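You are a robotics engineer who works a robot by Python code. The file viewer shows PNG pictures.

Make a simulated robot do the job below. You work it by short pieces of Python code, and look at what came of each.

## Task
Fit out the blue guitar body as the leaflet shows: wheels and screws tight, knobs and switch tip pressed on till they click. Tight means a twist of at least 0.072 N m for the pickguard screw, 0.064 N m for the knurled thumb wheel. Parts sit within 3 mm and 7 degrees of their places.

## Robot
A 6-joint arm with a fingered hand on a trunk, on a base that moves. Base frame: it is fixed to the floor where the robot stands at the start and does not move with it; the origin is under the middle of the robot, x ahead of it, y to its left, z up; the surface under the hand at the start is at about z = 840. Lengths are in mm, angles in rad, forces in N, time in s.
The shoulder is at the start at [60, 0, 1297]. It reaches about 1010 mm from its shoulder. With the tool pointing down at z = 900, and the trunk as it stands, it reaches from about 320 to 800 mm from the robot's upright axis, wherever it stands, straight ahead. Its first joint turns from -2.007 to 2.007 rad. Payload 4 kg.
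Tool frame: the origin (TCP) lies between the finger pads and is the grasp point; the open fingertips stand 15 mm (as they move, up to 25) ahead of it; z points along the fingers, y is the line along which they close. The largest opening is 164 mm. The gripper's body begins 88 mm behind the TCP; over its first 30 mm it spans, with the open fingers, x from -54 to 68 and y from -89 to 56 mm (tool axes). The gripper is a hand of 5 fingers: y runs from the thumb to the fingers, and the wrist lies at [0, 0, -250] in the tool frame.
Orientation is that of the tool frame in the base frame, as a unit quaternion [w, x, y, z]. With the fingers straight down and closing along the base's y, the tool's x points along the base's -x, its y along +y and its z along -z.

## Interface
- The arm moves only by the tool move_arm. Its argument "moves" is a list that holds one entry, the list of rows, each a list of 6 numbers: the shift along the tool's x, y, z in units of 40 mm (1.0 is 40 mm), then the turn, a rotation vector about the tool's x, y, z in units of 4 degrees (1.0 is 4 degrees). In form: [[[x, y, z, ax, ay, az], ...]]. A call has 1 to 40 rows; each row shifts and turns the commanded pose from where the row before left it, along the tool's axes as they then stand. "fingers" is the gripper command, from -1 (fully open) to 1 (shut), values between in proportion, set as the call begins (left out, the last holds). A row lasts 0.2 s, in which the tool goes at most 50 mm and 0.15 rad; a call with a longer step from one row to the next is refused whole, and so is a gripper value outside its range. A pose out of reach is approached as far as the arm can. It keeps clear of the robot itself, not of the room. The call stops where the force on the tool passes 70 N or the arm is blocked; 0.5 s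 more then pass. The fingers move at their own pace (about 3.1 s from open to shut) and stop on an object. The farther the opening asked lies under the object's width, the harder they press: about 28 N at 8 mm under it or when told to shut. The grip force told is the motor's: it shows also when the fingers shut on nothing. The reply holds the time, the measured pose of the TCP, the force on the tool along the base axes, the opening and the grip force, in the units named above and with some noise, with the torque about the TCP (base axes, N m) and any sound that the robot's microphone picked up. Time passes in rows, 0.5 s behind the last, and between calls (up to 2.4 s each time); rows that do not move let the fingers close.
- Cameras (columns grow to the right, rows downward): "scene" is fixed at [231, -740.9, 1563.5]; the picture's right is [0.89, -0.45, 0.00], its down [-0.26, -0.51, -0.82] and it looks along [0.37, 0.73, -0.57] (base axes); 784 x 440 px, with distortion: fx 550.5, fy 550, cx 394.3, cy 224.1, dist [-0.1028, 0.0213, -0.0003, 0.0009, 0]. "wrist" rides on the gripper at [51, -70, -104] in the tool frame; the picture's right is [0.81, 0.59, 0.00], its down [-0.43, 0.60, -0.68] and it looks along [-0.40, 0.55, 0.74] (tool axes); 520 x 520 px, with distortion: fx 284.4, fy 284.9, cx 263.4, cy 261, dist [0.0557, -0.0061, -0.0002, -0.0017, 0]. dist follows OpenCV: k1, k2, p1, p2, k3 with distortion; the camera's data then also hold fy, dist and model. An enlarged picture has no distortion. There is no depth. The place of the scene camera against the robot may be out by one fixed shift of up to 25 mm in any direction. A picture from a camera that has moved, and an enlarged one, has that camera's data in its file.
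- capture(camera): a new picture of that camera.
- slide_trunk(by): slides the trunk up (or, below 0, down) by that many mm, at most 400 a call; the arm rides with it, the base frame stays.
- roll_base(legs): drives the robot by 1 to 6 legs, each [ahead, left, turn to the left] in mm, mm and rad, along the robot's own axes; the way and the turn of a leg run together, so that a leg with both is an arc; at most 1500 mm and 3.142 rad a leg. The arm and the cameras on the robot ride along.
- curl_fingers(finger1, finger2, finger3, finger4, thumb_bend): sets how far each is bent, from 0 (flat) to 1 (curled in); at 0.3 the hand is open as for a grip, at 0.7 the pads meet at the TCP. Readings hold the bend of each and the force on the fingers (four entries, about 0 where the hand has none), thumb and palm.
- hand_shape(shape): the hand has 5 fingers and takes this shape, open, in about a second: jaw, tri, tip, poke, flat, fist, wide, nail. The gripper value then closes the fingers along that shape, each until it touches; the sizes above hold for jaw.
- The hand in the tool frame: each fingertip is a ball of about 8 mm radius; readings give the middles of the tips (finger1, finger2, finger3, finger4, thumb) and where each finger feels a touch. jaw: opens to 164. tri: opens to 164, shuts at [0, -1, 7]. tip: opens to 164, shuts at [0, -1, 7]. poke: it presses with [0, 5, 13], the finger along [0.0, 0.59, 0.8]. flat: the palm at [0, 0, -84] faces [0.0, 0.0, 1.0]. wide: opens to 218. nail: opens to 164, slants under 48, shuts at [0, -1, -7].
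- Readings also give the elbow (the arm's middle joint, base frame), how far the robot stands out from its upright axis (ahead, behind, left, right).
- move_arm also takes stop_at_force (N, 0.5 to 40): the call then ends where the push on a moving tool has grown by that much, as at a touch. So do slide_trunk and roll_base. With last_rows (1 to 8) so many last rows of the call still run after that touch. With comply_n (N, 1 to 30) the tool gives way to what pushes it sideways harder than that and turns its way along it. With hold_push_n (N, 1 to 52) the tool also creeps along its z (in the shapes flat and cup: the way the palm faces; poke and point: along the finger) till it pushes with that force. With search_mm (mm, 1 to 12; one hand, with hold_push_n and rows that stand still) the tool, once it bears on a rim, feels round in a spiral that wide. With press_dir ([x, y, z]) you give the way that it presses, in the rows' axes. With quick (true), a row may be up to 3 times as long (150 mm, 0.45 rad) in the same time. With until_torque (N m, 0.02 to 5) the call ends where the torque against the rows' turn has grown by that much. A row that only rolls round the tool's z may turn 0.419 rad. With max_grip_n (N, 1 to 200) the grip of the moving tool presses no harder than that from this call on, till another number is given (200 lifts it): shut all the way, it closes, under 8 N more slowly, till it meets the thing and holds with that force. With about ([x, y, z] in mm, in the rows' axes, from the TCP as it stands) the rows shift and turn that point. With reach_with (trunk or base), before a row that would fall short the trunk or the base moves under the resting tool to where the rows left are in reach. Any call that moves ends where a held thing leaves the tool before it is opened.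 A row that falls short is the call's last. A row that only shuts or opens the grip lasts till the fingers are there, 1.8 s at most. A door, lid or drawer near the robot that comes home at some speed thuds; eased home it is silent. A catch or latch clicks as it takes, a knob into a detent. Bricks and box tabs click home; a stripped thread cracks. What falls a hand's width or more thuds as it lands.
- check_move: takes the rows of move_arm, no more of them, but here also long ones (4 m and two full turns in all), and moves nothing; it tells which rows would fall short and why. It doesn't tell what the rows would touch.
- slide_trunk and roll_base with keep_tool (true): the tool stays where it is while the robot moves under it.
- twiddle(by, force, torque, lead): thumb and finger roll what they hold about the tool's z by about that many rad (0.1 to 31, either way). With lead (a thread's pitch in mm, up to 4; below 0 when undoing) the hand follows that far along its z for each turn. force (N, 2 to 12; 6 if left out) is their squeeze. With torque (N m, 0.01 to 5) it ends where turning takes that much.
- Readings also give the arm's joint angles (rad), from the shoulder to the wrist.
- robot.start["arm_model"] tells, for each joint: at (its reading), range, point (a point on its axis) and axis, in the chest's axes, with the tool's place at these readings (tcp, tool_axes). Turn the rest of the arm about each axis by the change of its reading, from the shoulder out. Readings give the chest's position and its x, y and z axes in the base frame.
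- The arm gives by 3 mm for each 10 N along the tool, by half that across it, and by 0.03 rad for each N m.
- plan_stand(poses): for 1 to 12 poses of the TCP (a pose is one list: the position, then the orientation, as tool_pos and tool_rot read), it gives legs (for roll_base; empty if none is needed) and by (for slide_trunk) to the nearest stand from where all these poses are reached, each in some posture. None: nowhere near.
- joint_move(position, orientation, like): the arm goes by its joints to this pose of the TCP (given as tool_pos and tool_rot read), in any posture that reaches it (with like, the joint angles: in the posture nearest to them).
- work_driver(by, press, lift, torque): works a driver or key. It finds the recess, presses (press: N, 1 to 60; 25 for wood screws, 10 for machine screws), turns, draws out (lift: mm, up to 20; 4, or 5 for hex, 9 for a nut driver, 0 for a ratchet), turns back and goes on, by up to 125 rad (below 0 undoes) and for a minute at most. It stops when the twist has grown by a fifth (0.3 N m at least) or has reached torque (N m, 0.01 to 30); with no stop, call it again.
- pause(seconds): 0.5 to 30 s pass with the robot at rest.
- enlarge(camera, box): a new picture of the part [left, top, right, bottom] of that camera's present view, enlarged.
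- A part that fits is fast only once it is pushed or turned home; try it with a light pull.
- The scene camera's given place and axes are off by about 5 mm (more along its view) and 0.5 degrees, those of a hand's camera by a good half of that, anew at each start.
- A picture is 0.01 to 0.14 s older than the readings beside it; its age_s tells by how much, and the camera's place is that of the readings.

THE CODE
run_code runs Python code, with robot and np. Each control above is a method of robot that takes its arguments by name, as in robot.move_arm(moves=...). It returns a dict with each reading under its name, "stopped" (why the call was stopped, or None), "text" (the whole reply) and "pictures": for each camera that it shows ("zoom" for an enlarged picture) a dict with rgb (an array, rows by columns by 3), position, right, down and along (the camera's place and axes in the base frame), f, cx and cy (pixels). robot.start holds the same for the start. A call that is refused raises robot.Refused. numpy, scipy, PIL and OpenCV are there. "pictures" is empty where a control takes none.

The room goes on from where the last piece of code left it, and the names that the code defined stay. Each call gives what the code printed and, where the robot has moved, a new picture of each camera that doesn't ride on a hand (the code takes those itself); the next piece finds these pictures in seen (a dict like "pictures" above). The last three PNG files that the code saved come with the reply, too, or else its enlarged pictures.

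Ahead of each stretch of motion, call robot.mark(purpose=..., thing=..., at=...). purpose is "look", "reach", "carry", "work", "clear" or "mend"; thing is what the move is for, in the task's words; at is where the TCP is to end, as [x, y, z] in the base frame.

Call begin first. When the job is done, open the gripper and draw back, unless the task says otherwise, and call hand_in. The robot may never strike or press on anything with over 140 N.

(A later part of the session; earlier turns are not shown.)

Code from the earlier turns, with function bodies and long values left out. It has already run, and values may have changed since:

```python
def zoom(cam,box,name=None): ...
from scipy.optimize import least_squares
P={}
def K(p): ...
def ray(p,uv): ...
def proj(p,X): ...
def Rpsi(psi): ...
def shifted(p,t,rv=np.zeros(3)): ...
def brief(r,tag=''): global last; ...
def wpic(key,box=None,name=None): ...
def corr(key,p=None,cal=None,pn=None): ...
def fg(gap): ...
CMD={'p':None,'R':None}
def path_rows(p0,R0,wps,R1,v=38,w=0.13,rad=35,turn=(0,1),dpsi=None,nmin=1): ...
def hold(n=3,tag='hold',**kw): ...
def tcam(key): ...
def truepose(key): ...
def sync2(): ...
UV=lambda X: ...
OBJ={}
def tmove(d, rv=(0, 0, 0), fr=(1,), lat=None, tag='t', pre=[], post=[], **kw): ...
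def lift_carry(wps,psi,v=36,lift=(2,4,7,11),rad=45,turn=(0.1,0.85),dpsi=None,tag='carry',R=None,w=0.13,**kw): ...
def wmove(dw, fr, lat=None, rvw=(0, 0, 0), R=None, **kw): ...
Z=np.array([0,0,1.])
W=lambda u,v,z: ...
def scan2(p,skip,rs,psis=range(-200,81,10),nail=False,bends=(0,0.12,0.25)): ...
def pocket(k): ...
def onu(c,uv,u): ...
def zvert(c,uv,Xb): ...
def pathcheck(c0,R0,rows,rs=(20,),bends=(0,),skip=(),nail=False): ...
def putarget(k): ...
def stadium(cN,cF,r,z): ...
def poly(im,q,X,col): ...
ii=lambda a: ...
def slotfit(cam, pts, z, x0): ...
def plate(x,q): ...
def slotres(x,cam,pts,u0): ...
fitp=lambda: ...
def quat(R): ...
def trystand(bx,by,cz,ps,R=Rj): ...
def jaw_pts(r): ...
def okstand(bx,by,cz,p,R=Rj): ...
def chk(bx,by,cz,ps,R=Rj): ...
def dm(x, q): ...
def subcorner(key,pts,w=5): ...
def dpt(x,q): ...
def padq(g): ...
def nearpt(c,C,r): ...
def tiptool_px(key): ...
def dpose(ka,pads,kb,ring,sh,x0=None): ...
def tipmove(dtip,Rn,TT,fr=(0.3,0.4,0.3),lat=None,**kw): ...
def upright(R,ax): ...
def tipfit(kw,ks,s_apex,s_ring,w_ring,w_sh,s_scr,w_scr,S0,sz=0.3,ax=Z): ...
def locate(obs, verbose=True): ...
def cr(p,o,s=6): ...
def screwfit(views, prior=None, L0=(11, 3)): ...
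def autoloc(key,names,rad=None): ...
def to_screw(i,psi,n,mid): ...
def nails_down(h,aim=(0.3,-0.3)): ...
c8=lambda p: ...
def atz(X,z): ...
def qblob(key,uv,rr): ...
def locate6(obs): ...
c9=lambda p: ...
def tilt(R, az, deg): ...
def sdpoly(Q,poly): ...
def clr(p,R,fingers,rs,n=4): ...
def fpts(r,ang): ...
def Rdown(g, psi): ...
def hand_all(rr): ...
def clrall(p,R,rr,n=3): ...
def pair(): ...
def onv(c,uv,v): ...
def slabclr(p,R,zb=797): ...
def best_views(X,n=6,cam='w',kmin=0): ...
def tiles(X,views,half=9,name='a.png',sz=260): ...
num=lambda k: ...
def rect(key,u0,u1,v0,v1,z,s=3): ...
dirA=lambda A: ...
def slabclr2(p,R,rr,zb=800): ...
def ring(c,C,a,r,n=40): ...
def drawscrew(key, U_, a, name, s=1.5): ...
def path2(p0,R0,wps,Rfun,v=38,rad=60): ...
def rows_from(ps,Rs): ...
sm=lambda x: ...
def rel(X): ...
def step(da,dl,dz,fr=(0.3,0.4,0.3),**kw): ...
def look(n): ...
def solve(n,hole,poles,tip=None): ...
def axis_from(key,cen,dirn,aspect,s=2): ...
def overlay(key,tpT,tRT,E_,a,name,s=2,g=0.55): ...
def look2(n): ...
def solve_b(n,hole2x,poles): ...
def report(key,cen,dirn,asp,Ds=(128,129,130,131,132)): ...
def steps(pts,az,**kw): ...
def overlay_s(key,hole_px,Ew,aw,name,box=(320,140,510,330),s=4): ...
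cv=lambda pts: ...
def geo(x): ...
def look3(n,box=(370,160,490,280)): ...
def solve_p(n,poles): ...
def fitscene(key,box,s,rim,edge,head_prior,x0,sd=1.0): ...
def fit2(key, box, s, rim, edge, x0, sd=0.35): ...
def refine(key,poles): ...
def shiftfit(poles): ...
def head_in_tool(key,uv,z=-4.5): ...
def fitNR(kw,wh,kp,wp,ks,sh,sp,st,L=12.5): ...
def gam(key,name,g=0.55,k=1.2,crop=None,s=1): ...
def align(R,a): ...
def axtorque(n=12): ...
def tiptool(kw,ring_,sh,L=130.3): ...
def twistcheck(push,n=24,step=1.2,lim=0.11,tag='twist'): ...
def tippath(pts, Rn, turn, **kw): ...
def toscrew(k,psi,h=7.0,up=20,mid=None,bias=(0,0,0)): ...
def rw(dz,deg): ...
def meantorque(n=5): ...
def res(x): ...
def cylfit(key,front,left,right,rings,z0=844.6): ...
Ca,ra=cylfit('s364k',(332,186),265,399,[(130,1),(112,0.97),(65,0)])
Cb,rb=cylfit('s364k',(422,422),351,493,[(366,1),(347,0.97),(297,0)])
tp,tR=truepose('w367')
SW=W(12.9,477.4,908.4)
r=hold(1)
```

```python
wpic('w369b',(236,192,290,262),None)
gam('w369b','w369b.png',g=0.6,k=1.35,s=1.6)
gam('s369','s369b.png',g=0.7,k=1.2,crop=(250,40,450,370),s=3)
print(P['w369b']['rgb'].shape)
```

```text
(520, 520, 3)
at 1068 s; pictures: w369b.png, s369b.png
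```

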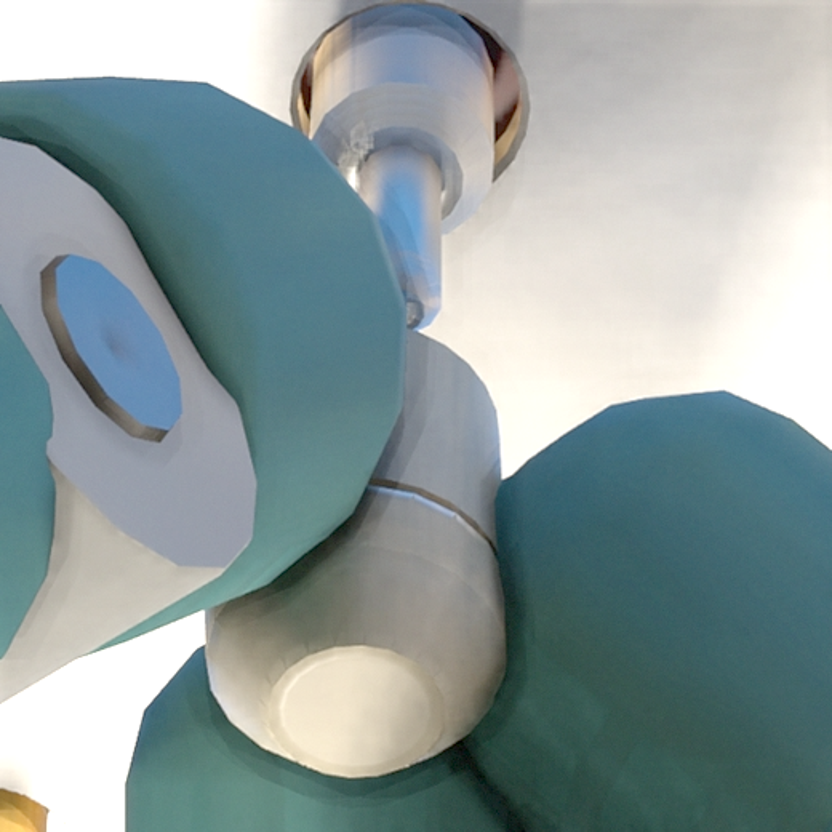

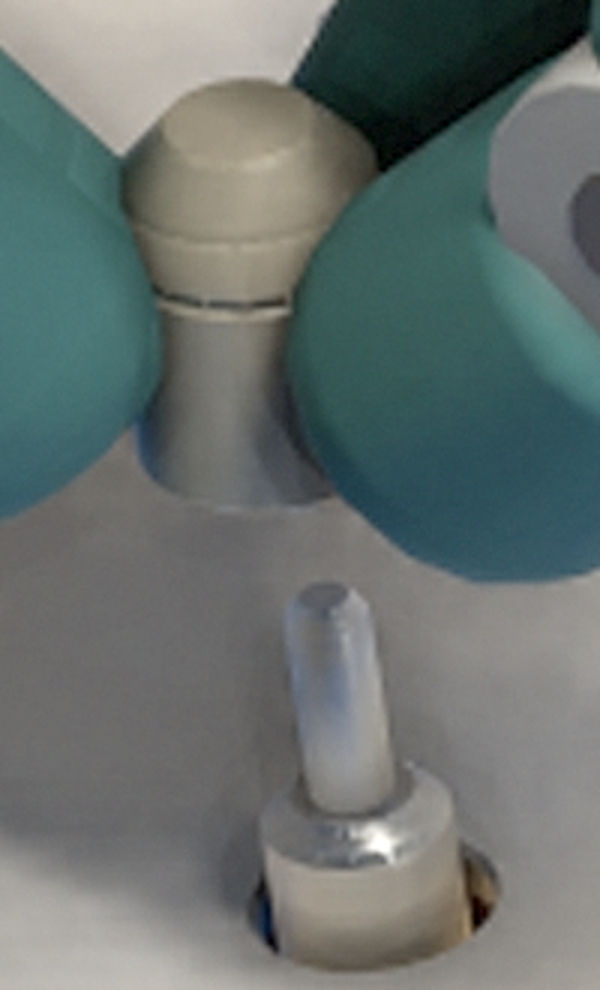

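```python
def ringd(c,C,a,r,pts):
    q=ring(c,C,a,r,n=361);cen=proj(c,C);o=[]
    for p in pts:
        d=np.linalg.norm(q-p,axis=1);i=np.argmin(d);j=(i+1)%360;t=q[j]-q[(i-1)%360];t/=np.linalg.norm(t)+1e-9;n=np.array([t[1],-t[0]])
        if n@(q[i]-cen)<0:n=-n
        o.append((p-q[i])@n)
    return o
def sild(c,A,B,r,pts):
    o=[];a=(B-A)/np.linalg.norm(B-A)
    for p in pts:
        d=ray(c,p);n=np.cross(d,a);n/=np.linalg.norm(n);o.append(abs((A-np.array(c['position']))@n)-r)
    return o
def partfit(kw,ks,H,rad,ow,os_,tgt,ss=np.zeros(3),verbose=True):
    # part: top centre X (tool), lean; H height. ow/os_: dict top, rings[(depth,r,pts)], sil pts, aim px
    cw,cs=corr(kw),shifted(corr(ks),ss,np.zeros(3));tp,tR=truepose(kw)
    def geo(x):
        a=np.array([x[3],x[4],1.]);a/=np.linalg.norm(a);return tp+x[5:8]+tR@x[:3],tR@a,W(x[8],x[9],tgt[2])
    def res(x):
        X,a,G=geo(x);o=[]
        for c,ob in((shifted(cw,x[5:8],np.zeros(3)),ow),(cs,os_)):
            sc=c['f']/np.linalg.norm(X-np.array(c['position']));sg=0.1 if c is not cs else 0.15
            if 'top' in ob: o+=list((proj(c,X)-ob['top'])/sc/sg)
            for dep,r_,pts in ob.get('rings',[]): o+=[v/sc/sg for v in ringd(c,X+a*dep,a,r_,np.array(pts,float))]
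            o+=[v/sg for v in sild(c,X,X+a*H,rad,ob.get('sil',[]))]
            if 'aim' in ob: o+=list((proj(c,G)-ob['aim'])/sc/sg)
            for dz,uv in ob.get('aims',[]): o+=list((proj(c,G+[0,0,dz])-uv)/sc/sg/2)
            for X_,uv in ob.get('marks',[]): o+=list((proj(c,X_)-uv)/sc/0.3)
        return np.r_[o,x[5:8]/1.2,(x[8:10]-UV(tgt)[:2])/0.6,x[:2]/1.0,x[3:5]/0.15]
    s=least_squares(res,np.r_[0,0,-1,0,0,0,0,0,UV(tgt)[:2]],loss='soft_l1');x=s.x;X,a,G=geo(x);B=X+a*H
    print('top(tool)',x[:3],'lean(tool,deg)',np.degrees(np.arctan(x[3:5])),'bottom(tool)',tR.T@(B-tp-x[5:8]),'shift',x[5:8],'aim',x[8:10],'res',np.round(np.sort(np.abs(s.fun))[-3:],1))
    print('axis',a,'bottom',UV(B),'aim-bottom base',G-B);return tR.T@(B-tp-x[5:8]),tR.T@a,G-B
w_=lambda pts:[np.array(p)/1.6 for p in pts];s_=lambda pts:[np.array(p)/3+(250,40) for p in pts]
ow=dict(top=w_([(357,709)])[0],rings=[(6.1,6.25,w_([(372,482),(420,494),(460,517),(495,551)])),(17.3,6.25,w_([(412,330),(450,350),(480,380)]))],sil=w_([(499,470),(506,640),(207,640)]),aim=w_([(399,308)])[0],marks=[])
os_=dict(top=s_([(238,124)])[0],rings=[(6.1,6.25,s_([(160,298),(225,306),(287,302)])),(17.3,6.25,s_([(180,495),(250,508),(325,497)]))],sil=s_([(122,195),(136,435)]),aim=s_([(323,599)])[0])
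Bt,At,dd=partfit('w369b','s369',17.3,6.25,ow,os_,SW)
```

```text
top(tool) [ 0.16  1.17 -1.91] lean(tool,deg) [-0.78 -1.8 ] bottom(tool) [-0.08  0.62 15.38] shift [0.01 0.94 0.09] aim [ 13.1  477.22] res [2.3 2.7 4.3]
axis [-0.03 -0.01 -1.  ] bottom [ 12.62 475.43 918.56] aim-bottom base [  1.42   1.19 -10.16]
at 1068 s; pictures: none, as the robot has not moved
```

```python
c0,R0=sync2()
r=tipmove(np.r_[dd[:2]*0.75,dd[2]+2.6],upright(R0,At),Bt,fr=(0.35,0.4,0.25),lat=(0.6,0.4),post=[[0.]*6]*2,tag='hover')
wpic('w370',(236,192,290,262),None);P['s370']=zoom('scene',(266,205,296,235),None)
gam('w370','w370.png',g=0.6,k=1.35,s=1.6)
gam('s370','s370.png',g=0.7,k=1.2,crop=(250,40,450,370),s=3)
```

```text
hover t 1069.3 pos [427.4, 213.1, 927.8] psi -104.0 zaxis [0.035, 0.004, -0.999] F [0.4, 1.5, -0.7] T [-0.03, -0.01, 0.01] gap 9.0 grip 11.9 ff [0.1, 7.1, 6.4, 0.0, 10.1, 0.0] stopped None
    > mean force: [-0.31, -0.12, -0.07]
    > touch: [-, [3.2, 5.2, 5.4], [-3.0, 5.0, 5.3], -, [-0.1, -5.2, 5.4]]
    > joints allow a turn about the tool's z of: [1.745, -4.189]
at 1069 s; pictures: scene, w370.png, s370.png
```

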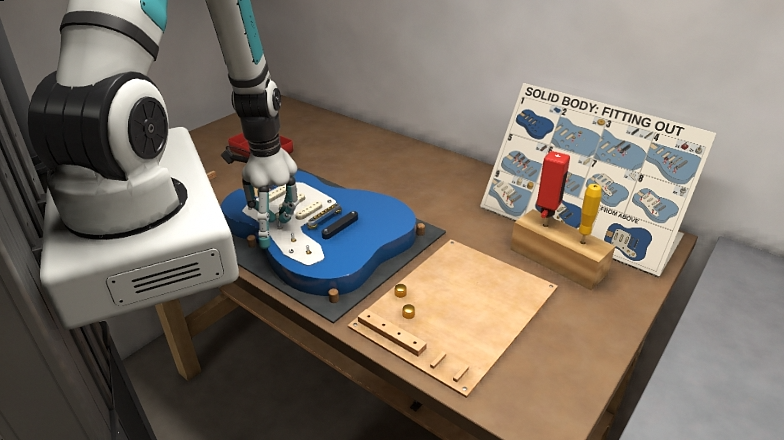

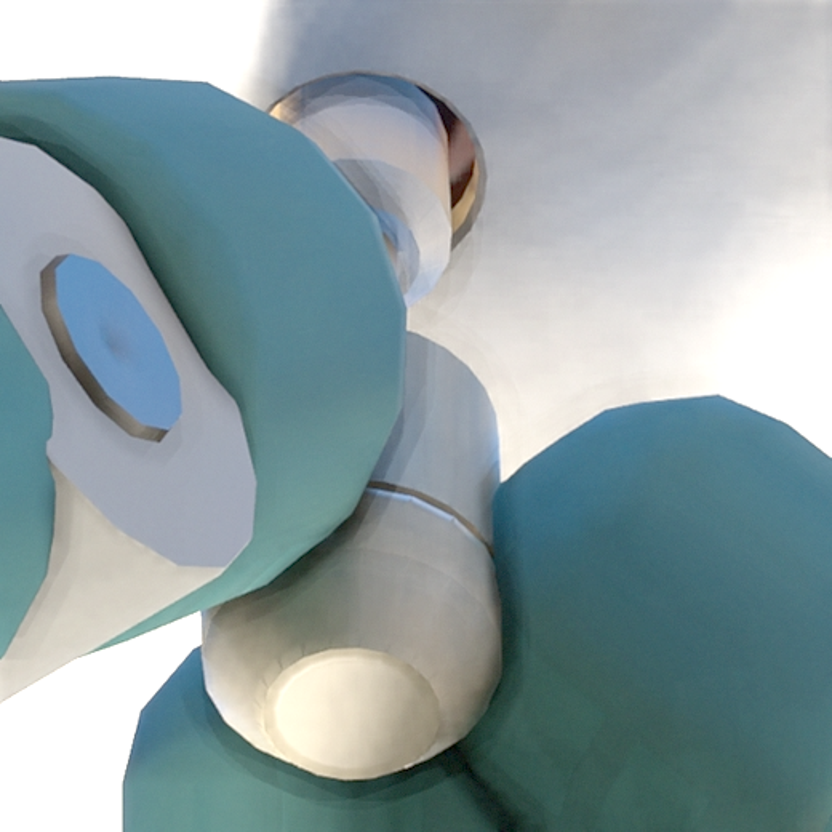

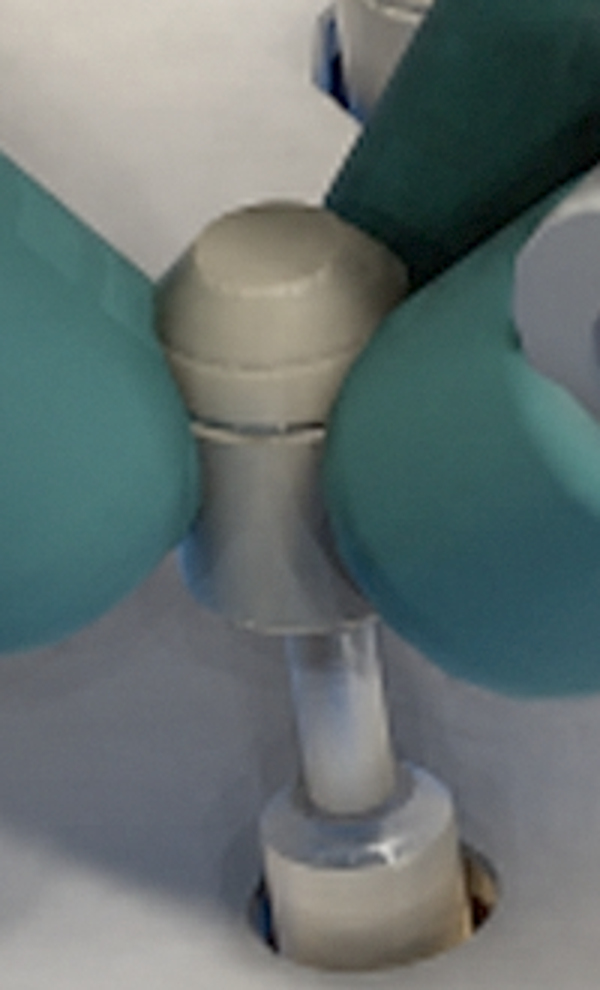

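```python
cw=shifted(corr('w369b'),np.array([0.01,0.94,0.09]),np.zeros(3));G=W(13.1,477.22,908.4)
print(proj(cw,G)*1.6,proj(cw,G-[0,0,11.7])*1.6)
ow=dict(top=w_([(353,712)])[0],rings=[(6.1,6.25,w_([(368,484),(415,495),(457,518),(492,553)])),(17.3,6.25,w_([(412,332),(450,351),(480,381)]))],sil=w_([(498,470),(502,640),(203,640)]),aims=[(-11.7,w_([(357,243)])[0])])
os_=dict(top=s_([(270,249)])[0],rings=[(6.1,6.25,s_([(195,423),(255,431),(322,427)])),(17.3,6.25,s_([(215,615),(290,632),(370,618)]))],sil=s_([(156,320),(180,560)]),aim=s_([(323,599)])[0])
Bt,At,dd=partfit('w370','s370',17.3,6.25,ow,os_,G)
```

```text
[398.23 307.04] [400.59 169.16]
top(tool) [ 0.14  0.95 -2.23] lean(tool,deg) [-0.46 -1.85] bottom(tool) [-0.    0.4  15.06] shift [-0.36  0.17 -0.06] aim [ 13.13 477.15] res [2.6 2.7 3.9]
axis [ 0.    0.01 -1.  ] bottom [ 12.65 476.88 911.14] aim-bottom base [ 0.04  0.55 -2.74]
at 1069 s; pictures: none, as the robot has not moved
```

```python
c0,R0=sync2()
robot.mark(purpose='work',thing='switch tip',at=[float(a) for a in c0+[0,0,-14]])
r=wmove((0.05,0.45,-14.5),fr=[1/12]*12,lat=(0.6,0.4),stop_at_force=5,tag='on')
wpic('w371',(236,192,290,262),None);P['s371']=zoom('scene',(266,205,296,235),None)
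gam('w371','w371.png',g=0.6,k=1.35,s=1.2)
gam('s371','s371.png',g=0.7,k=1.2,crop=(250,40,450,370),s=3)
```

```text
on t 1072.3 pos [428.6, 216.2, 914.9] psi -104.0 zaxis [0.035, 0.004, -0.999] F [0.0, -0.6, 1.3] T [-0.01, 0.01, 0.0] gap 8.9 grip 12.2 ff [0.0, 7.6, 6.9, 0.0, 10.8, 0.0] stopped stopped in row 12: the force on the tool changed by as much as was asked; the commanded pose now lies on the row's line, as far along as the tool got
    > touch: [-, [2.9, 5.8, 5.8], [-2.8, 5.5, 3.7], -, [-0.1, -5.7, 5.2]]
    > joints allow a turn about the tool's z of: [1.745, -4.189]
    > stopped in row 12: the force on the tool changed by as much as was asked; the commanded pose now lies on the row's line, as far along as the tool got
at 1072 s; pictures: scene, w371.png, s371.png
```

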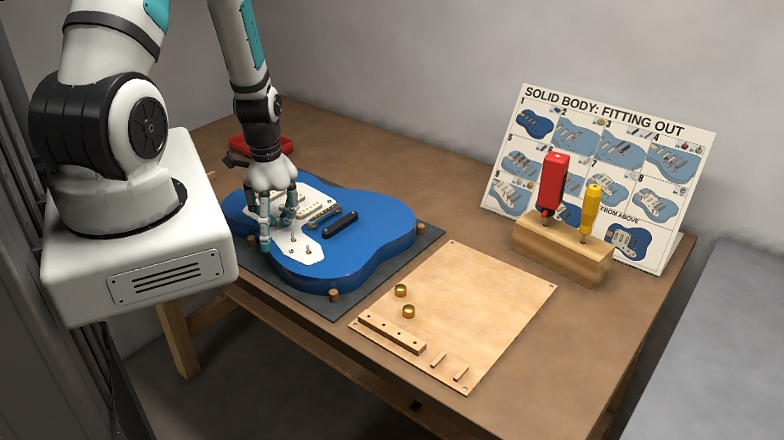

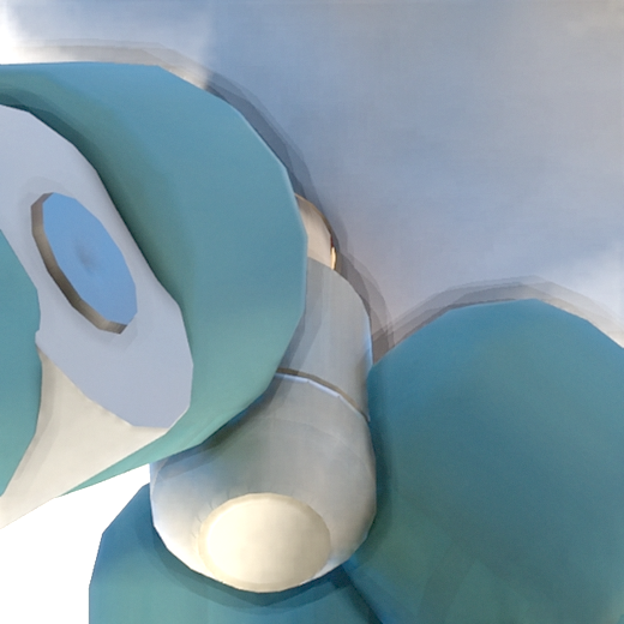

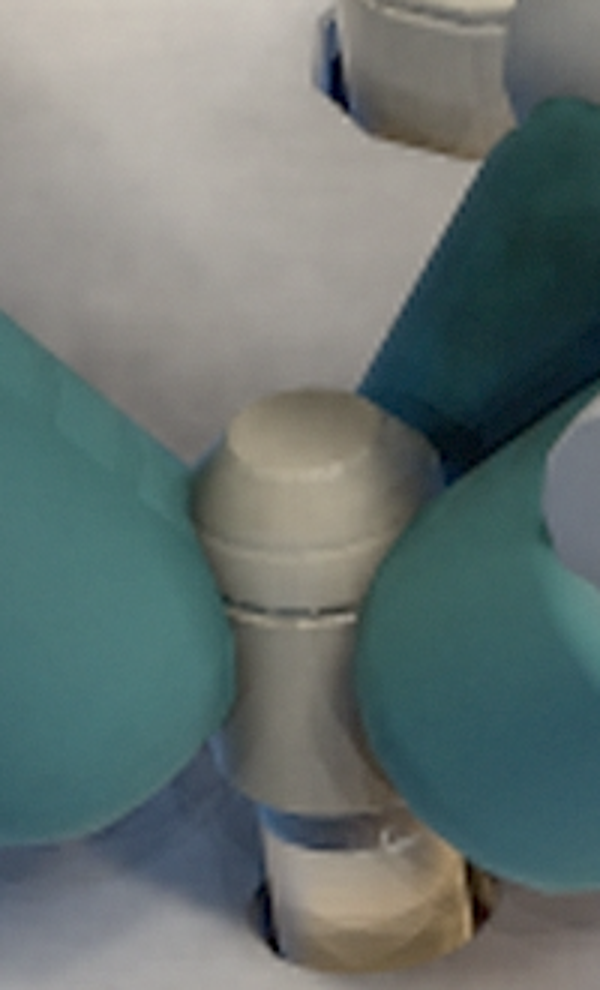

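```python
r=wmove((0,0,-8),fr=[1/8]*8,stop_at_force=18,max_grip_n=22,gap=0,pre=[[0.]*6],tag='press')
wpic('w372',(236,192,290,262),None);P['s372']=zoom('scene',(266,205,296,235),None)
gam('w372','w372.png',g=0.6,k=1.35,s=1.2)
gam('s372','s372.png',g=0.7,k=1.2,crop=(250,40,450,370),s=3)
```

```text
press t 1074.6 pos [427.7, 215.2, 912.0] psi -104.0 zaxis [0.037, 0.008, -0.999] F [0.1, 0.0, 13.3] T [0.01, -0.03, 0.06] gap 9.9 grip 21.7 ff [0.0, 14.9, 14.2, 0.0, 22.1, 0.0] stopped None
    > touch: [-, [3.1, 4.6, 5.8], [-2.9, 5.3, 4.9], -, [0.5, -5.7, 4.7]]
    > joints allow a turn about the tool's z of: [1.745, -4.189]
    > heard: snap
at 1075 s; pictures: scene, w372.png, s372.png
```

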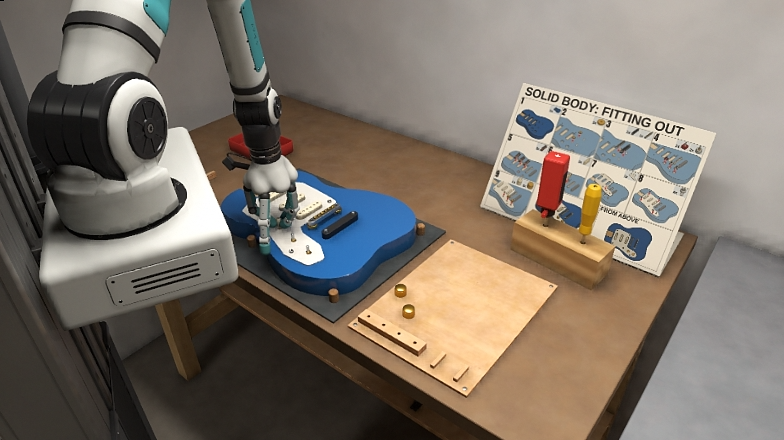

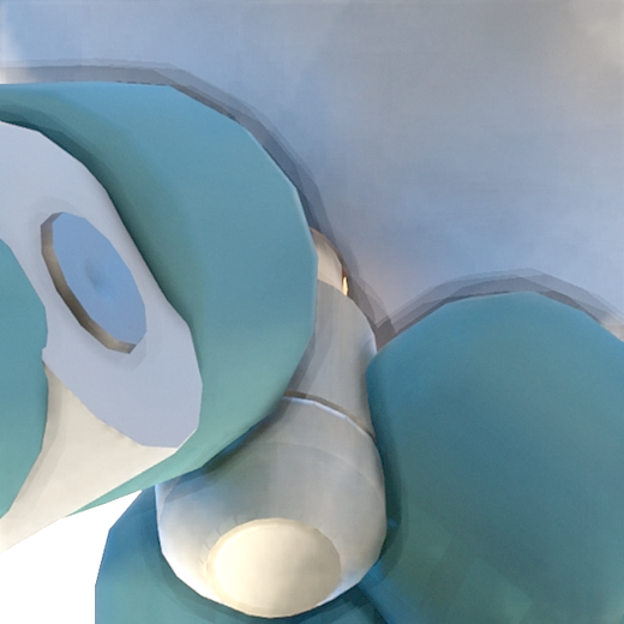

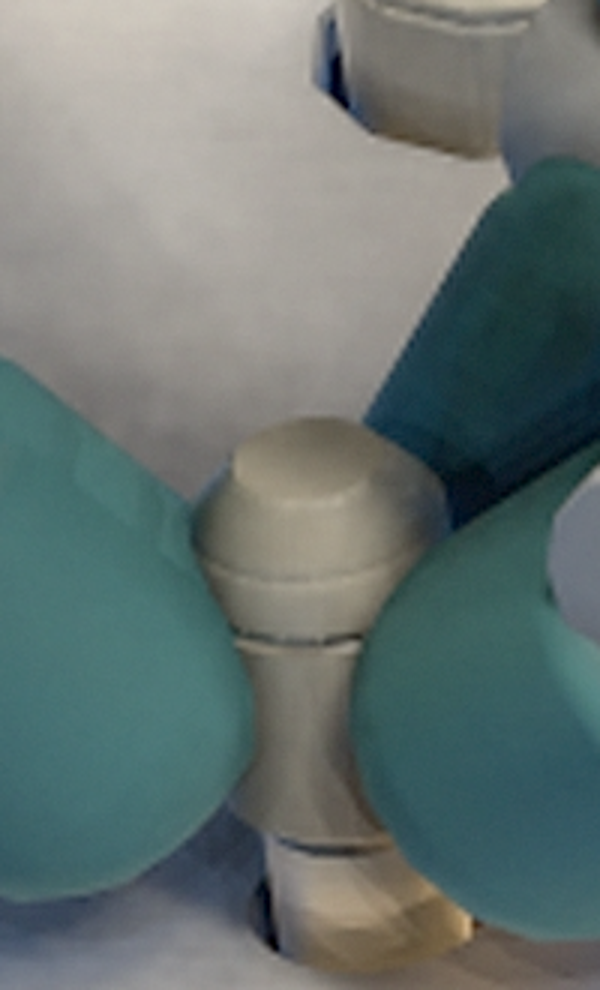

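```python
r=wmove((0,0,5.8),fr=(0.4,0.35,0.25),post=[[0.]*6]*2,tag='pull')
P['s373']=zoom('scene',(266,205,296,235),None)
gam('s373','s373.png',g=0.7,k=1.2,crop=(250,40,450,370),s=3)
```

```text
pull t 1075.7 pos [428.5, 214.5, 912.6] psi -103.9 zaxis [0.038, 0.007, -0.999] F [-0.7, -0.5, 5.0] T [-0.01, 0.0, 0.03] gap 8.6 grip 22.1 ff [0.0, 13.9, 13.4, 0.0, 20.0, 0.0] stopped None
    > mean force: [-0.75, -0.26, 4.26]
    > touch: [-, [3.2, 4.5, 5.0], [-3.4, 5.0, 4.4], -, [-0.5, -6.1, 4.8]]
    > joints allow a turn about the tool's z of: [1.745, -4.189]
at 1076 s; pictures: scene, s373.png
```

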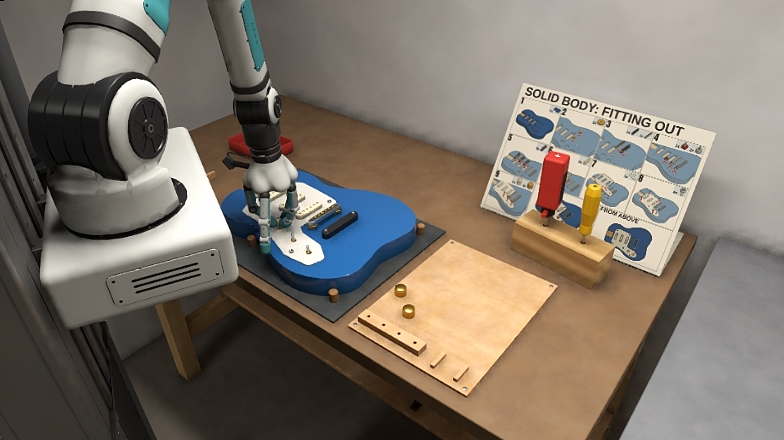

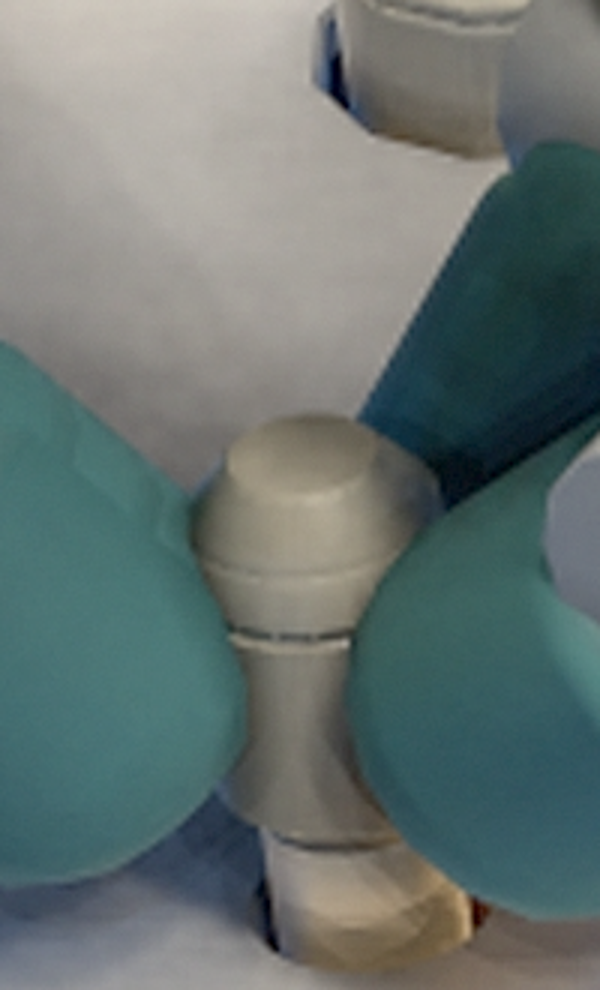

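```python
r=wmove((0,0,3.5),fr=(0.5,0.5),post=[[0.]*6]*2,tag='pull')
P['s374']=zoom('scene',(266,205,296,235),None)
gam('s374','s374.png',g=0.7,k=1.2,crop=(250,40,450,370),s=3)
```

```text
pull t 1076.6 pos [427.1, 212.7, 914.6] psi -104.0 zaxis [0.032, 0.005, -0.999] F [-1.6, 1.1, -4.4] T [0.01, 0.01, 0.0] gap 8.2 grip 21.5 ff [0.0, 12.8, 12.1, 0.0, 18.8, 0.0] stopped None
    > mean force: [-0.7, 0.17, -3.97]
    > touch: [-, [4.0, 5.0, 4.6], [-2.9, 4.8, 5.4], -, [-0.1, -5.3, 4.9]]
    > joints allow a turn about the tool's z of: [1.745, -4.189]
at 1077 s; pictures: scene, s374.png
```

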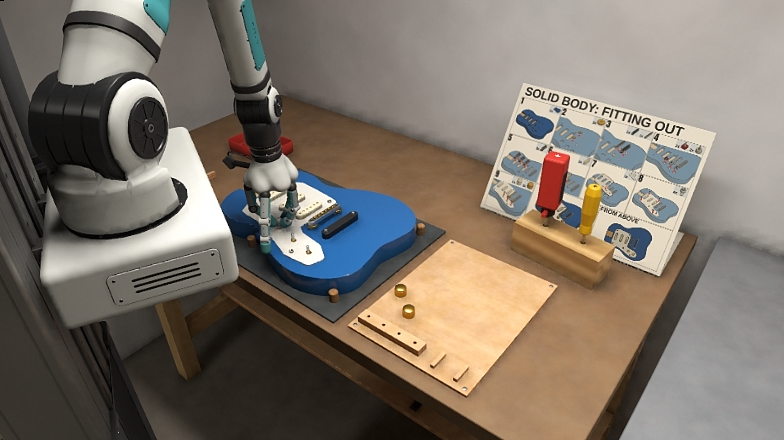

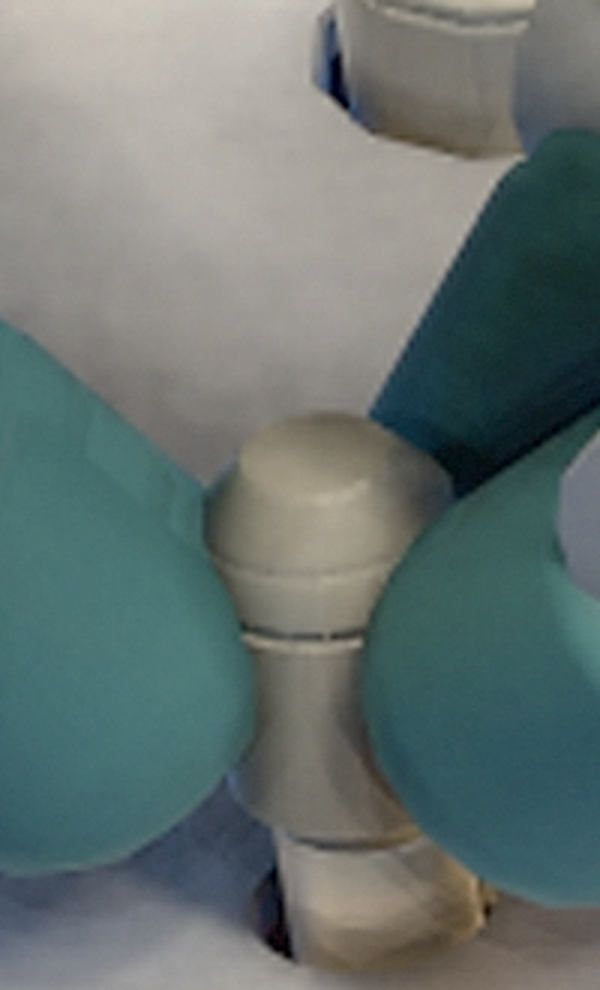

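```python
OBJ.pop('tip');OBJ['switch']=[(np.array([13.,477.3]),)*2+(6.3,915.5)]
OBJ['knobA']=[(UV(Ca)[:2],)*2+(11.6,863.2)];OBJ['knobB']=[(UV(Cb)[:2],)*2+(11.6,863.2)]
PA=W(-41.5,465.4,907.7);PB=W(-94.5,455.8,907.7)
ps=range(-200,31,10)
print('knobA pick');scan2(Ca+[0,0,17],('knobA',),(19.5,25),psis=ps)
print('knobB pick');scan2(Cb+[0,0,17],('knobB',),(19.5,25),psis=ps)
print('potA');scan2(PA+[0,0,2.5],('potA',),(19.5,24),psis=ps)
OBJ['potAk']=[(UV(PA)[:2],)*2+(11.6,914)]
print('potB');scan2(PB+[0,0,2.5],('potB',),(19.5,24),psis=ps)
OBJ.pop('potAk')
```

```text
knobA pick
[(-200, 'body', -10.5), (-190, 'body', -9.5), (-180, 'body', 6.3), (-170, 'knobB', 5.7), (-160, 'knobB', 3.7), (-150, 'block', -6.6), (-140, 'block', -8.0), (-130, 'body', -8.5), (-120, 'body', -9.5), (-110, 'body', -10.5), (-100, 'body', -10.5), (-90, 'body', -10.5), (-80, 'body', -10.5), (-70, 'body', -10.5), (-60, 'body', -10.5), (-50, 'body', -10.5), (-40, 'body', -1.7), (-30, 'knobB', 7.0), (-20, 'knobB', 4.2), (-10, 'block', -0.1), (0, 'block', -8.0), (10, 'block', -8.0), (20, 'block', -8.0), (30, 'block', -8.0)]
knobB pick
[(-200, 'knobA', 4.2), (-190, 'block', 2.1), (-180, 'block', -3.9), (-170, 'block', 1.0), (-160, 'block', 8.5), (-150, 'block', 13.5), (-140, 'block', 15.7), (-130, 'block', 15.1), (-120, 'block', 11.9), (-110, 'block', 6.0), (-100, 'block', -2.4), (-90, 'block', -8.0), (-80, 'body', -4.9), (-70, 'body', 3.5), (-60, 'knobA', 5.1), (-50, 'knobA', 3.6), (-40, 'block', -2.8), (-30, 'block', -2.2), (-20, 'block', 5.9), (-10, 'block', 11.8), (0, 'knobA', 9.5), (10, 'knobA', 5.7), (20, 'knobA', 3.7), (30, 'knobA', 4.0)]
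potA
[(-200, 'tail', -4.3), (-190, 'tail', -3.3), (-180, 'bridge', 0.3), (-170, 'bridge', -8.2), (-160, 'bridge', 3.0), (-150, 'puA', -1.7), (-140, 'puA', -2.9), (-130, 'puA', -1.2), (-120, 'plate', 4.4), (-110, 'plate', 4.4), (-100, 'plate', 4.4), (-90, 'plate', 4.4), (-80, 'plate', 4.4), (-70, 'plate', 4.4), (-60, 'plate', 4.4), (-50, 'plate', 4.4), (-40, 'plate', 4.4), (-30, 'switch', 4.2), (-20, 'switch', 3.7), (-10, 'plate', 4.4), (0, 'plate', 4.4), (10, 'tail', -3.3), (20, 'tail', -4.3), (30, 'tail', 2.2)]
potB
[(-200, 'plate', 4.4), (-190, 'plate', 4.4), (-180, 'potAk', 2.1), (-170, 'tail', -4.3), (-160, 'tail', -4.3), (-150, 'bridge', 0.3), (-140, 'bridge', -8.2), (-130, 'bridge', -5.8), (-120, 'scNR', 1.1), (-110, 'scNR', 1.9), (-100, 'switch', -3.2), (-90, 'switch', -6.1), (-80, 'plate', 4.4), (-70, 'plate', 4.4), (-60, 'plate', 4.4), (-50, 'plate', 4.4), (-40, 'potAk', 3.6), (-30, 'potAk', 0.5), (-20, 'potAk', -0.5), (-10, 'potAk', 1.0), (0, 'plate', 4.4), (10, 'scNR', 2.4), (20, 'scNR', 1.2), (30, 'scNR', 1.4)]
at 1077 s; pictures: none, as the robot has not moved
```

```python
c0,R0=sync2();hv=Cb+[0,0,46]
robot.mark(purpose='clear',thing='switch tip',at=[float(a) for a in c0+[0,0,35]])
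rows=[[0.]*6]*2+path_rows(c0,R0,[c0+[0,0,40],W(-180,495,956),Cb+[0,0,85],hv],Rpsi(-135),v=36,rad=25,turn=(0.15,0.85))+[[0.]*6]*2
robot.mark(purpose='reach',thing='gold knob',at=[float(a) for a in Cb+[0,0,17]])
r=brief(robot.move_arm(moves=[rows],fingers=fg(34),max_grip_n=200),'over knob');CMD['p']=None
wpic('w375',(225,160,305,240),'w375.png');P['s375']=zoom('scene',(266,205,296,235),'s375.png')
```

```text
over knob t 1082.2 pos [572.9, -90.9, 892.6] psi -135.2 zaxis [-0.004, -0.002, -1.0] F [-0.1, -1.0, 1.2] T [0.0, 0.03, -0.01] gap 33.6 grip 0.1 ff [0.0, 0.0, 0.0, 0.0, 0.0, 0.0] stopped None
    > mean force: [0.24, -0.08, 0.0]
    > joints allow a turn about the tool's z of: [2.269, -3.84]
at 1082 s; pictures: scene, w375.png, s375.png
```

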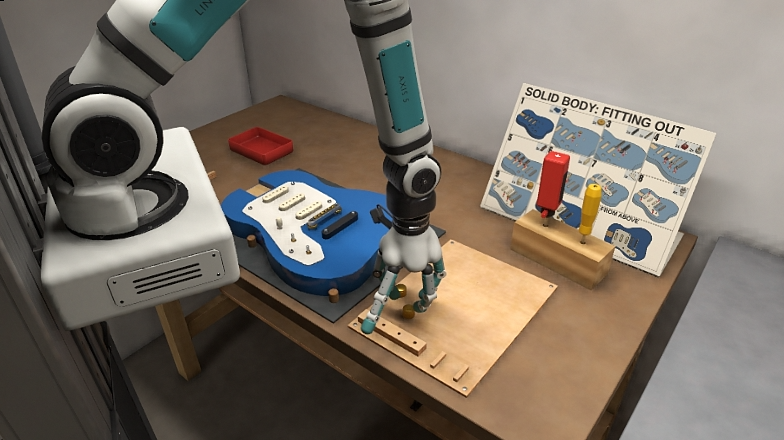

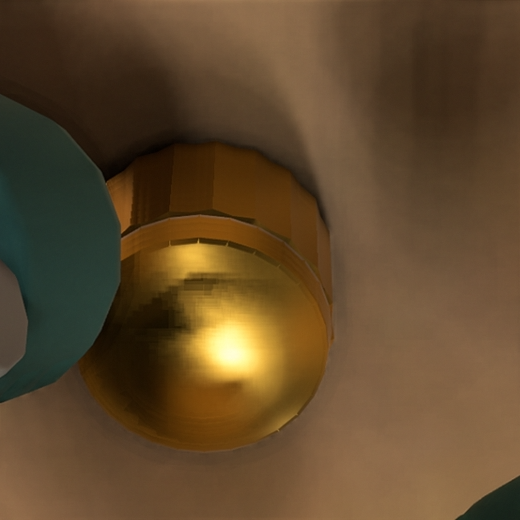

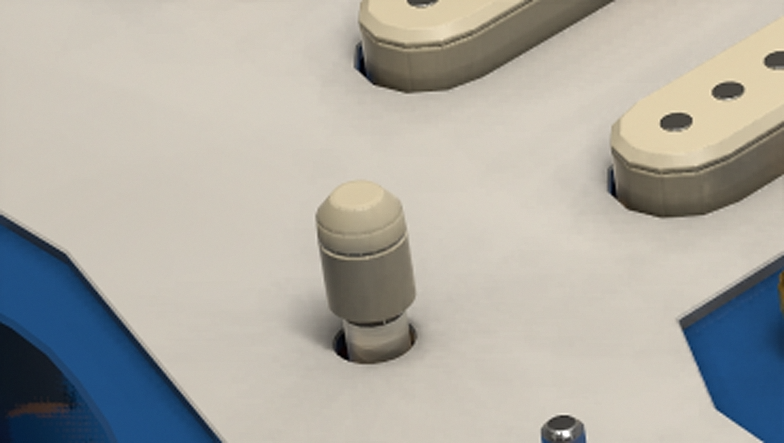

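```python
def knobloc(key,C,toprim,base,r=11.55):
    c=corr(key);tp,tR=truepose(key)
    def res(x):
        c2=shifted(c,x,np.zeros(3));sc=c['f']/np.linalg.norm(C-np.array(c['position']))
        return np.r_[np.array(ringd(c2,C+[0,0,16.3],-Z,r*0.97,np.array(toprim,float)))/sc/0.15,np.array(ringd(c2,C,-Z,r,np.array(base,float)))/sc/0.2,x/np.array([2,2,0.8])]
    s=least_squares(res,np.zeros(3));print('TCP',UV(tp+s.x),'shift',s.x,'res',np.abs(s.fun).max(),'base in tool',tR.T@(C-tp-s.x));return tR.T@(C-tp-s.x)
b=knobloc('w375',Cb,[(200,243),(280,272),(328,345),(295,418),(205,451),(115,420)],[(175,144),(217,141),(292,172),(135,160)])
```

```text
TCP [-320.82  481.03  894.62] shift [-0.45  1.96  3.64] res 4.545588527259107 base in tool [-3.15  2.21 50.03]
at 1082 s; pictures: none, as the robot has not moved
```

```python
def knobloc(key,C,toprim,base):
    c=corr(key);tp,tR=truepose(key)
    def res(y):
        x=y[:3];c2=shifted(c,x,np.zeros(3));sc=c['f']/np.linalg.norm(C-np.array(c['position']))
        return np.r_[np.array(ringd(c2,C+[0,0,y[5]],-Z,y[3],np.array(toprim,float)))/sc/0.15,np.array(ringd(c2,C,-Z,y[4],np.array(base,float)))/sc/0.2,x/np.array([2,2,0.6]),(y[4]-y[3]-0.4)/0.2,(y[5]-16.3)/0.5]
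    s=least_squares(res,[0,0,0,11,11.4,16.3]);x=s.x[:3];print('TCP',UV(tp+x),'fit',s.x,'res',np.abs(s.fun).max(),'base in tool',tR.T@(C-tp-x));return tR.T@(C-tp-x)
b=knobloc('w375',Cb,[(200,243),(280,272),(328,345),(295,418),(205,451),(115,420)],[(175,144),(217,141),(292,172),(135,160)])
```

```text
TCP [-323.14  479.85  890.95] fit [-0.53 -0.64 -0.03 10.43 10.98 16.68] res 1.8900617415134244 base in tool [-1.27  0.42 46.36]
at 1082 s; pictures: none, as the robot has not moved
```

```python
r=tmove((-0.8,0.3,29.6),fr=(0.1,0.2,0.25,0.2,0.12,0.08,0.05),lat=(0.5,0.5),stop_at_force=3,tag='down')
wpic('w376',(205,190,325,310),'w376.png');print(UV(truepose('w376')[0]),proj(tcam('w376'),[0,0,0.5]))
if not r['stopped']:
    r=tmove((0,0,0),fr=(1,),post=[[0.]*6]*3,gap=0,max_grip_n=12,tag='pinch');print(r['fingertips'])
    wpic('w377',(205,190,325,310),'w377.png');P['s377']=zoom('scene',(385,285,435,330),'s377.png')
```

```text
down t 1084.2 pos [572.5, -90.6, 861.1] psi -135.2 zaxis [-0.004, -0.002, -1.0] F [-0.2, -0.6, -1.0] T [0.0, 0.03, 0.0] gap 33.6 grip 0.1 ff [0.0, 0.0, 0.1, 0.0, 0.1, 0.0] stopped None
    > joints allow a turn about the tool's z of: [2.269, -3.84]
[-322.71  479.52  861.31] [222.59 245.55]
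pinch t 1086.3 pos [570.9, -91.4, 862.8] psi -135.2 zaxis [-0.004, -0.002, -1.0] F [-0.2, -0.1, 0.1] T [0.03, -0.03, 0.0] gap 15.9 grip 8.3 ff [0.1, 4.9, 5.6, 0.0, 8.5, 0.0] stopped None
    > mean force: [0.07, 0.2, 0.25]
    > touch: [-, [5.7, 8.6, 6.3], [-5.8, 10.5, 7.6], -, [0.0, -9.3, 7.7]]
    > joints allow a turn about the tool's z of: [2.269, -3.84]
[[94.7, -30.8, 2.9], [9.8, 13.4, 6.1], [-10.4, 14.8, 7.3], [-94.1, -31.4, 3.0], [0.6, -14.9, 7.2]]
at 1086 s; pictures: scene, w376.png, w377.png, s377.png
```

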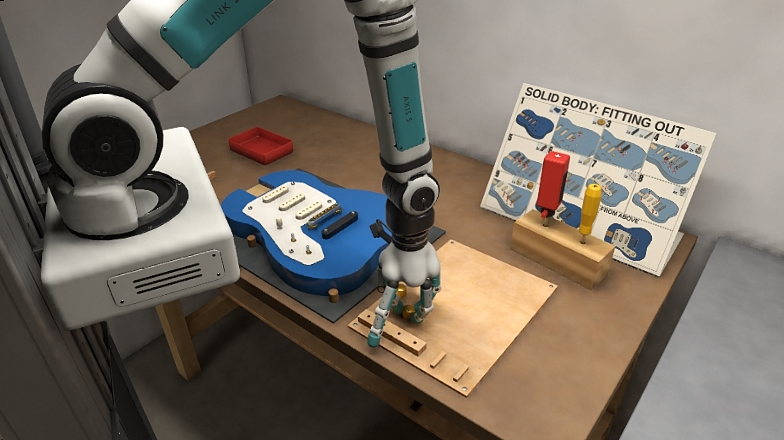

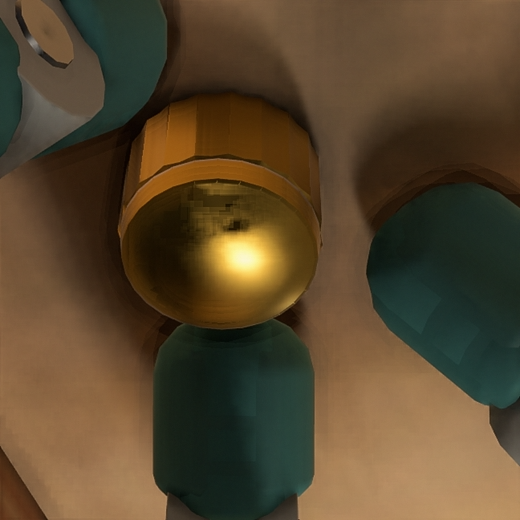

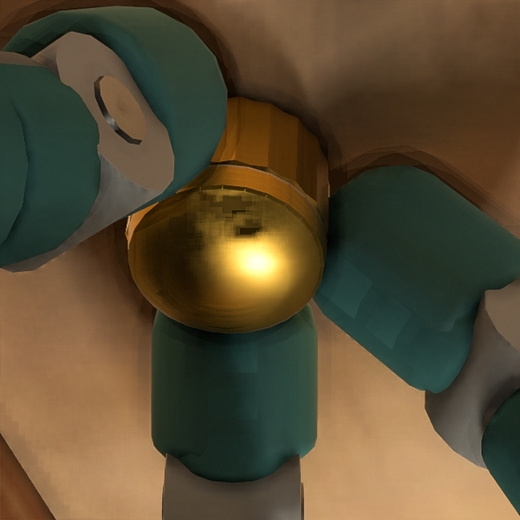

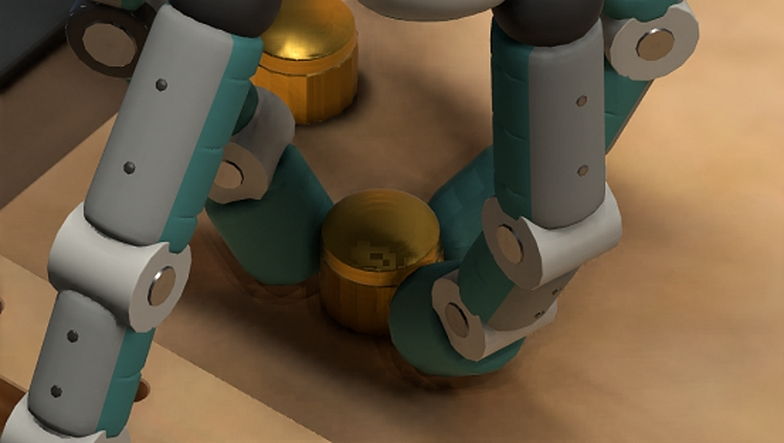

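```python
robot.mark(purpose='carry',thing='gold knob',at=[float(a) for a in PA+[0,0,4]])
r=lift_carry([945,W(-170,487,954),PA+[0,0,43],PA+[0,0,27]],-106,rad=30,tag='carry knob')
r=hold(1)
wpic('w378',(222,180,308,280),None);P['s378']=zoom('scene',(280,215,310,245),None)
gam('w378','w378.png',g=0.6,k=1.35,s=1.6)
gam('s378','s378.png',g=0.7,k=1.2,crop=(220,60,520,420),s=2.5)
```

```text
carry knob t 1089.8 pos [439.4, 159.7, 936.3] psi -105.9 zaxis [0.003, -0.0, -1.0] F [1.3, 0.2, 0.1] T [0.0, 0.01, 0.01] gap 15.8 grip 12.0 ff [0.1, 6.7, 7.6, 0.0, 11.1, 0.0] stopped None
    > touch: [-, [6.2, 9.9, 5.6], [-6.8, 11.3, 6.8], -, [-0.1, -9.2, 5.8]]
    > joints allow a turn about the tool's z of: [1.92, -4.014]
    err [ 0.34 -0.14  1.6 ] [0.2, 0.66, 0.65, 0.27, 0.67]
hold t 1090.1 pos [439.2, 159.7, 936.4] psi -105.8 zaxis [0.003, -0.0, -1.0] F [-0.1, -0.4, 0.2] T [-0.02, 0.01, 0.02] gap 15.8 grip 11.9 ff [0.1, 6.8, 7.7, 0.0, 11.2, 0.0] stopped None
    > mean force: [0.75, 0.28, -0.54]
    > touch: [-, [6.3, 10.5, 6.0], [-6.1, 11.1, 6.9], -, [0.1, -8.4, 6.0]]
    > joints allow a turn about the tool's z of: [1.92, -4.014]
at 1090 s; pictures: scene, w378.png, s378.png
```

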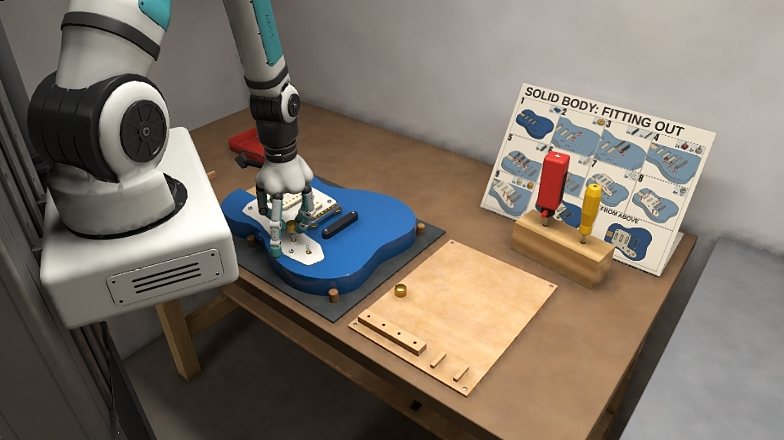

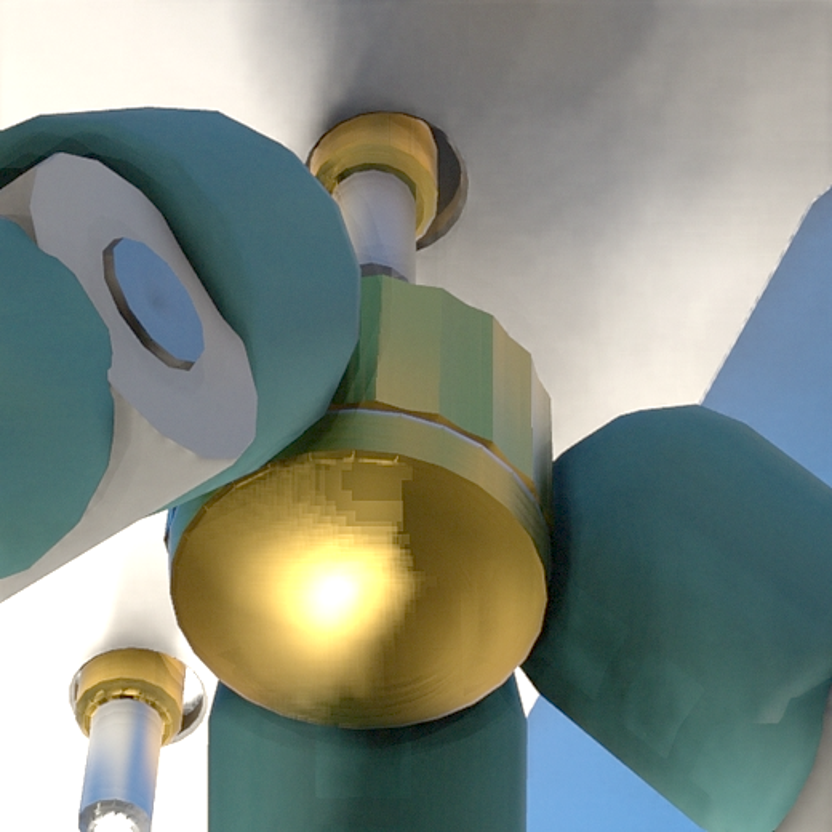

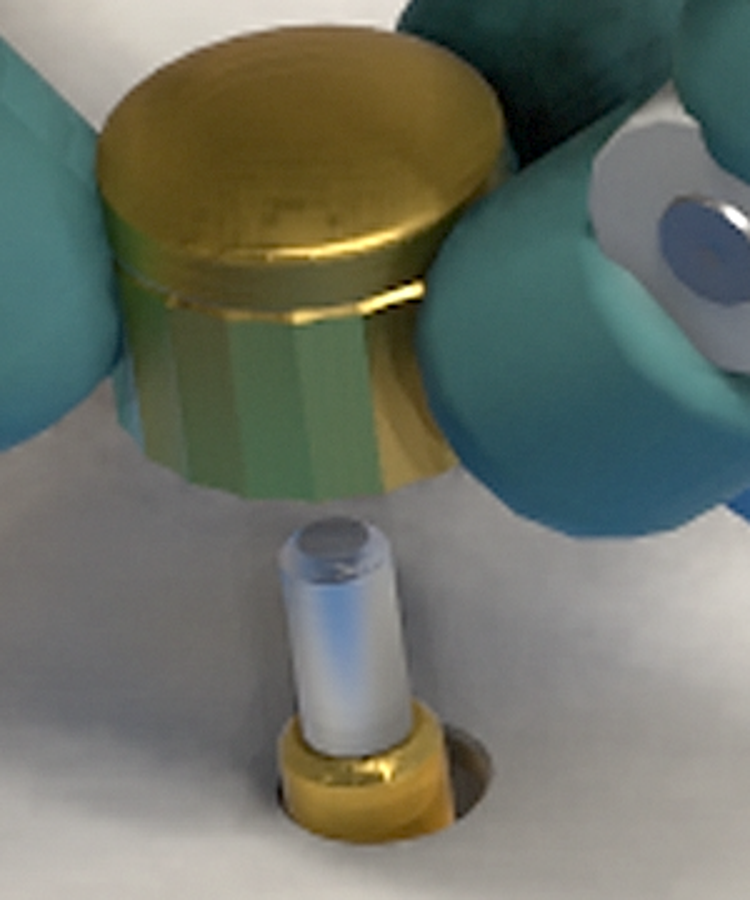

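```python
s2_=lambda pts,o=(220,60),k=2.5:[np.array(p)/k+o for p in pts]
ow=dict(rings=[(0,10.6,w_([(355,452),(460,478),(546,590),(480,698),(370,728),(240,697),(172,590)])),(16.5,11.15,w_([(382,275),(443,288),(493,314),(531,352)]))],aims=[(-12.2,w_([(376,204)])[0])])
os_=dict(rings=[(0,10.6,s2_([(98,165),(170,247),(290,258),(400,232),(505,130)])),(16.5,11.15,s2_([(146,460),(188,482),(247,497),(315,501),(383,492)]))],aim=s2_([(333,539)])[0])
Bk,Ak,dd=partfit('w378','s378',16.5,11.0,ow,os_,PA)
```

```text
top(tool) [-0.  0. -1.] lean(tool,deg) [-0.  0.] bottom(tool) [-0.   0.  15.5] shift [ 0. -0. -0.] aim [-41.5 465.4] res [16.5 18.4 20.9]
axis [ 0. -0. -1.] bottom [-40.92 463.69 918.82] aim-bottom base [  1.8    0.2  -11.12]
at 1090 s; pictures: none, as the robot has not moved
```

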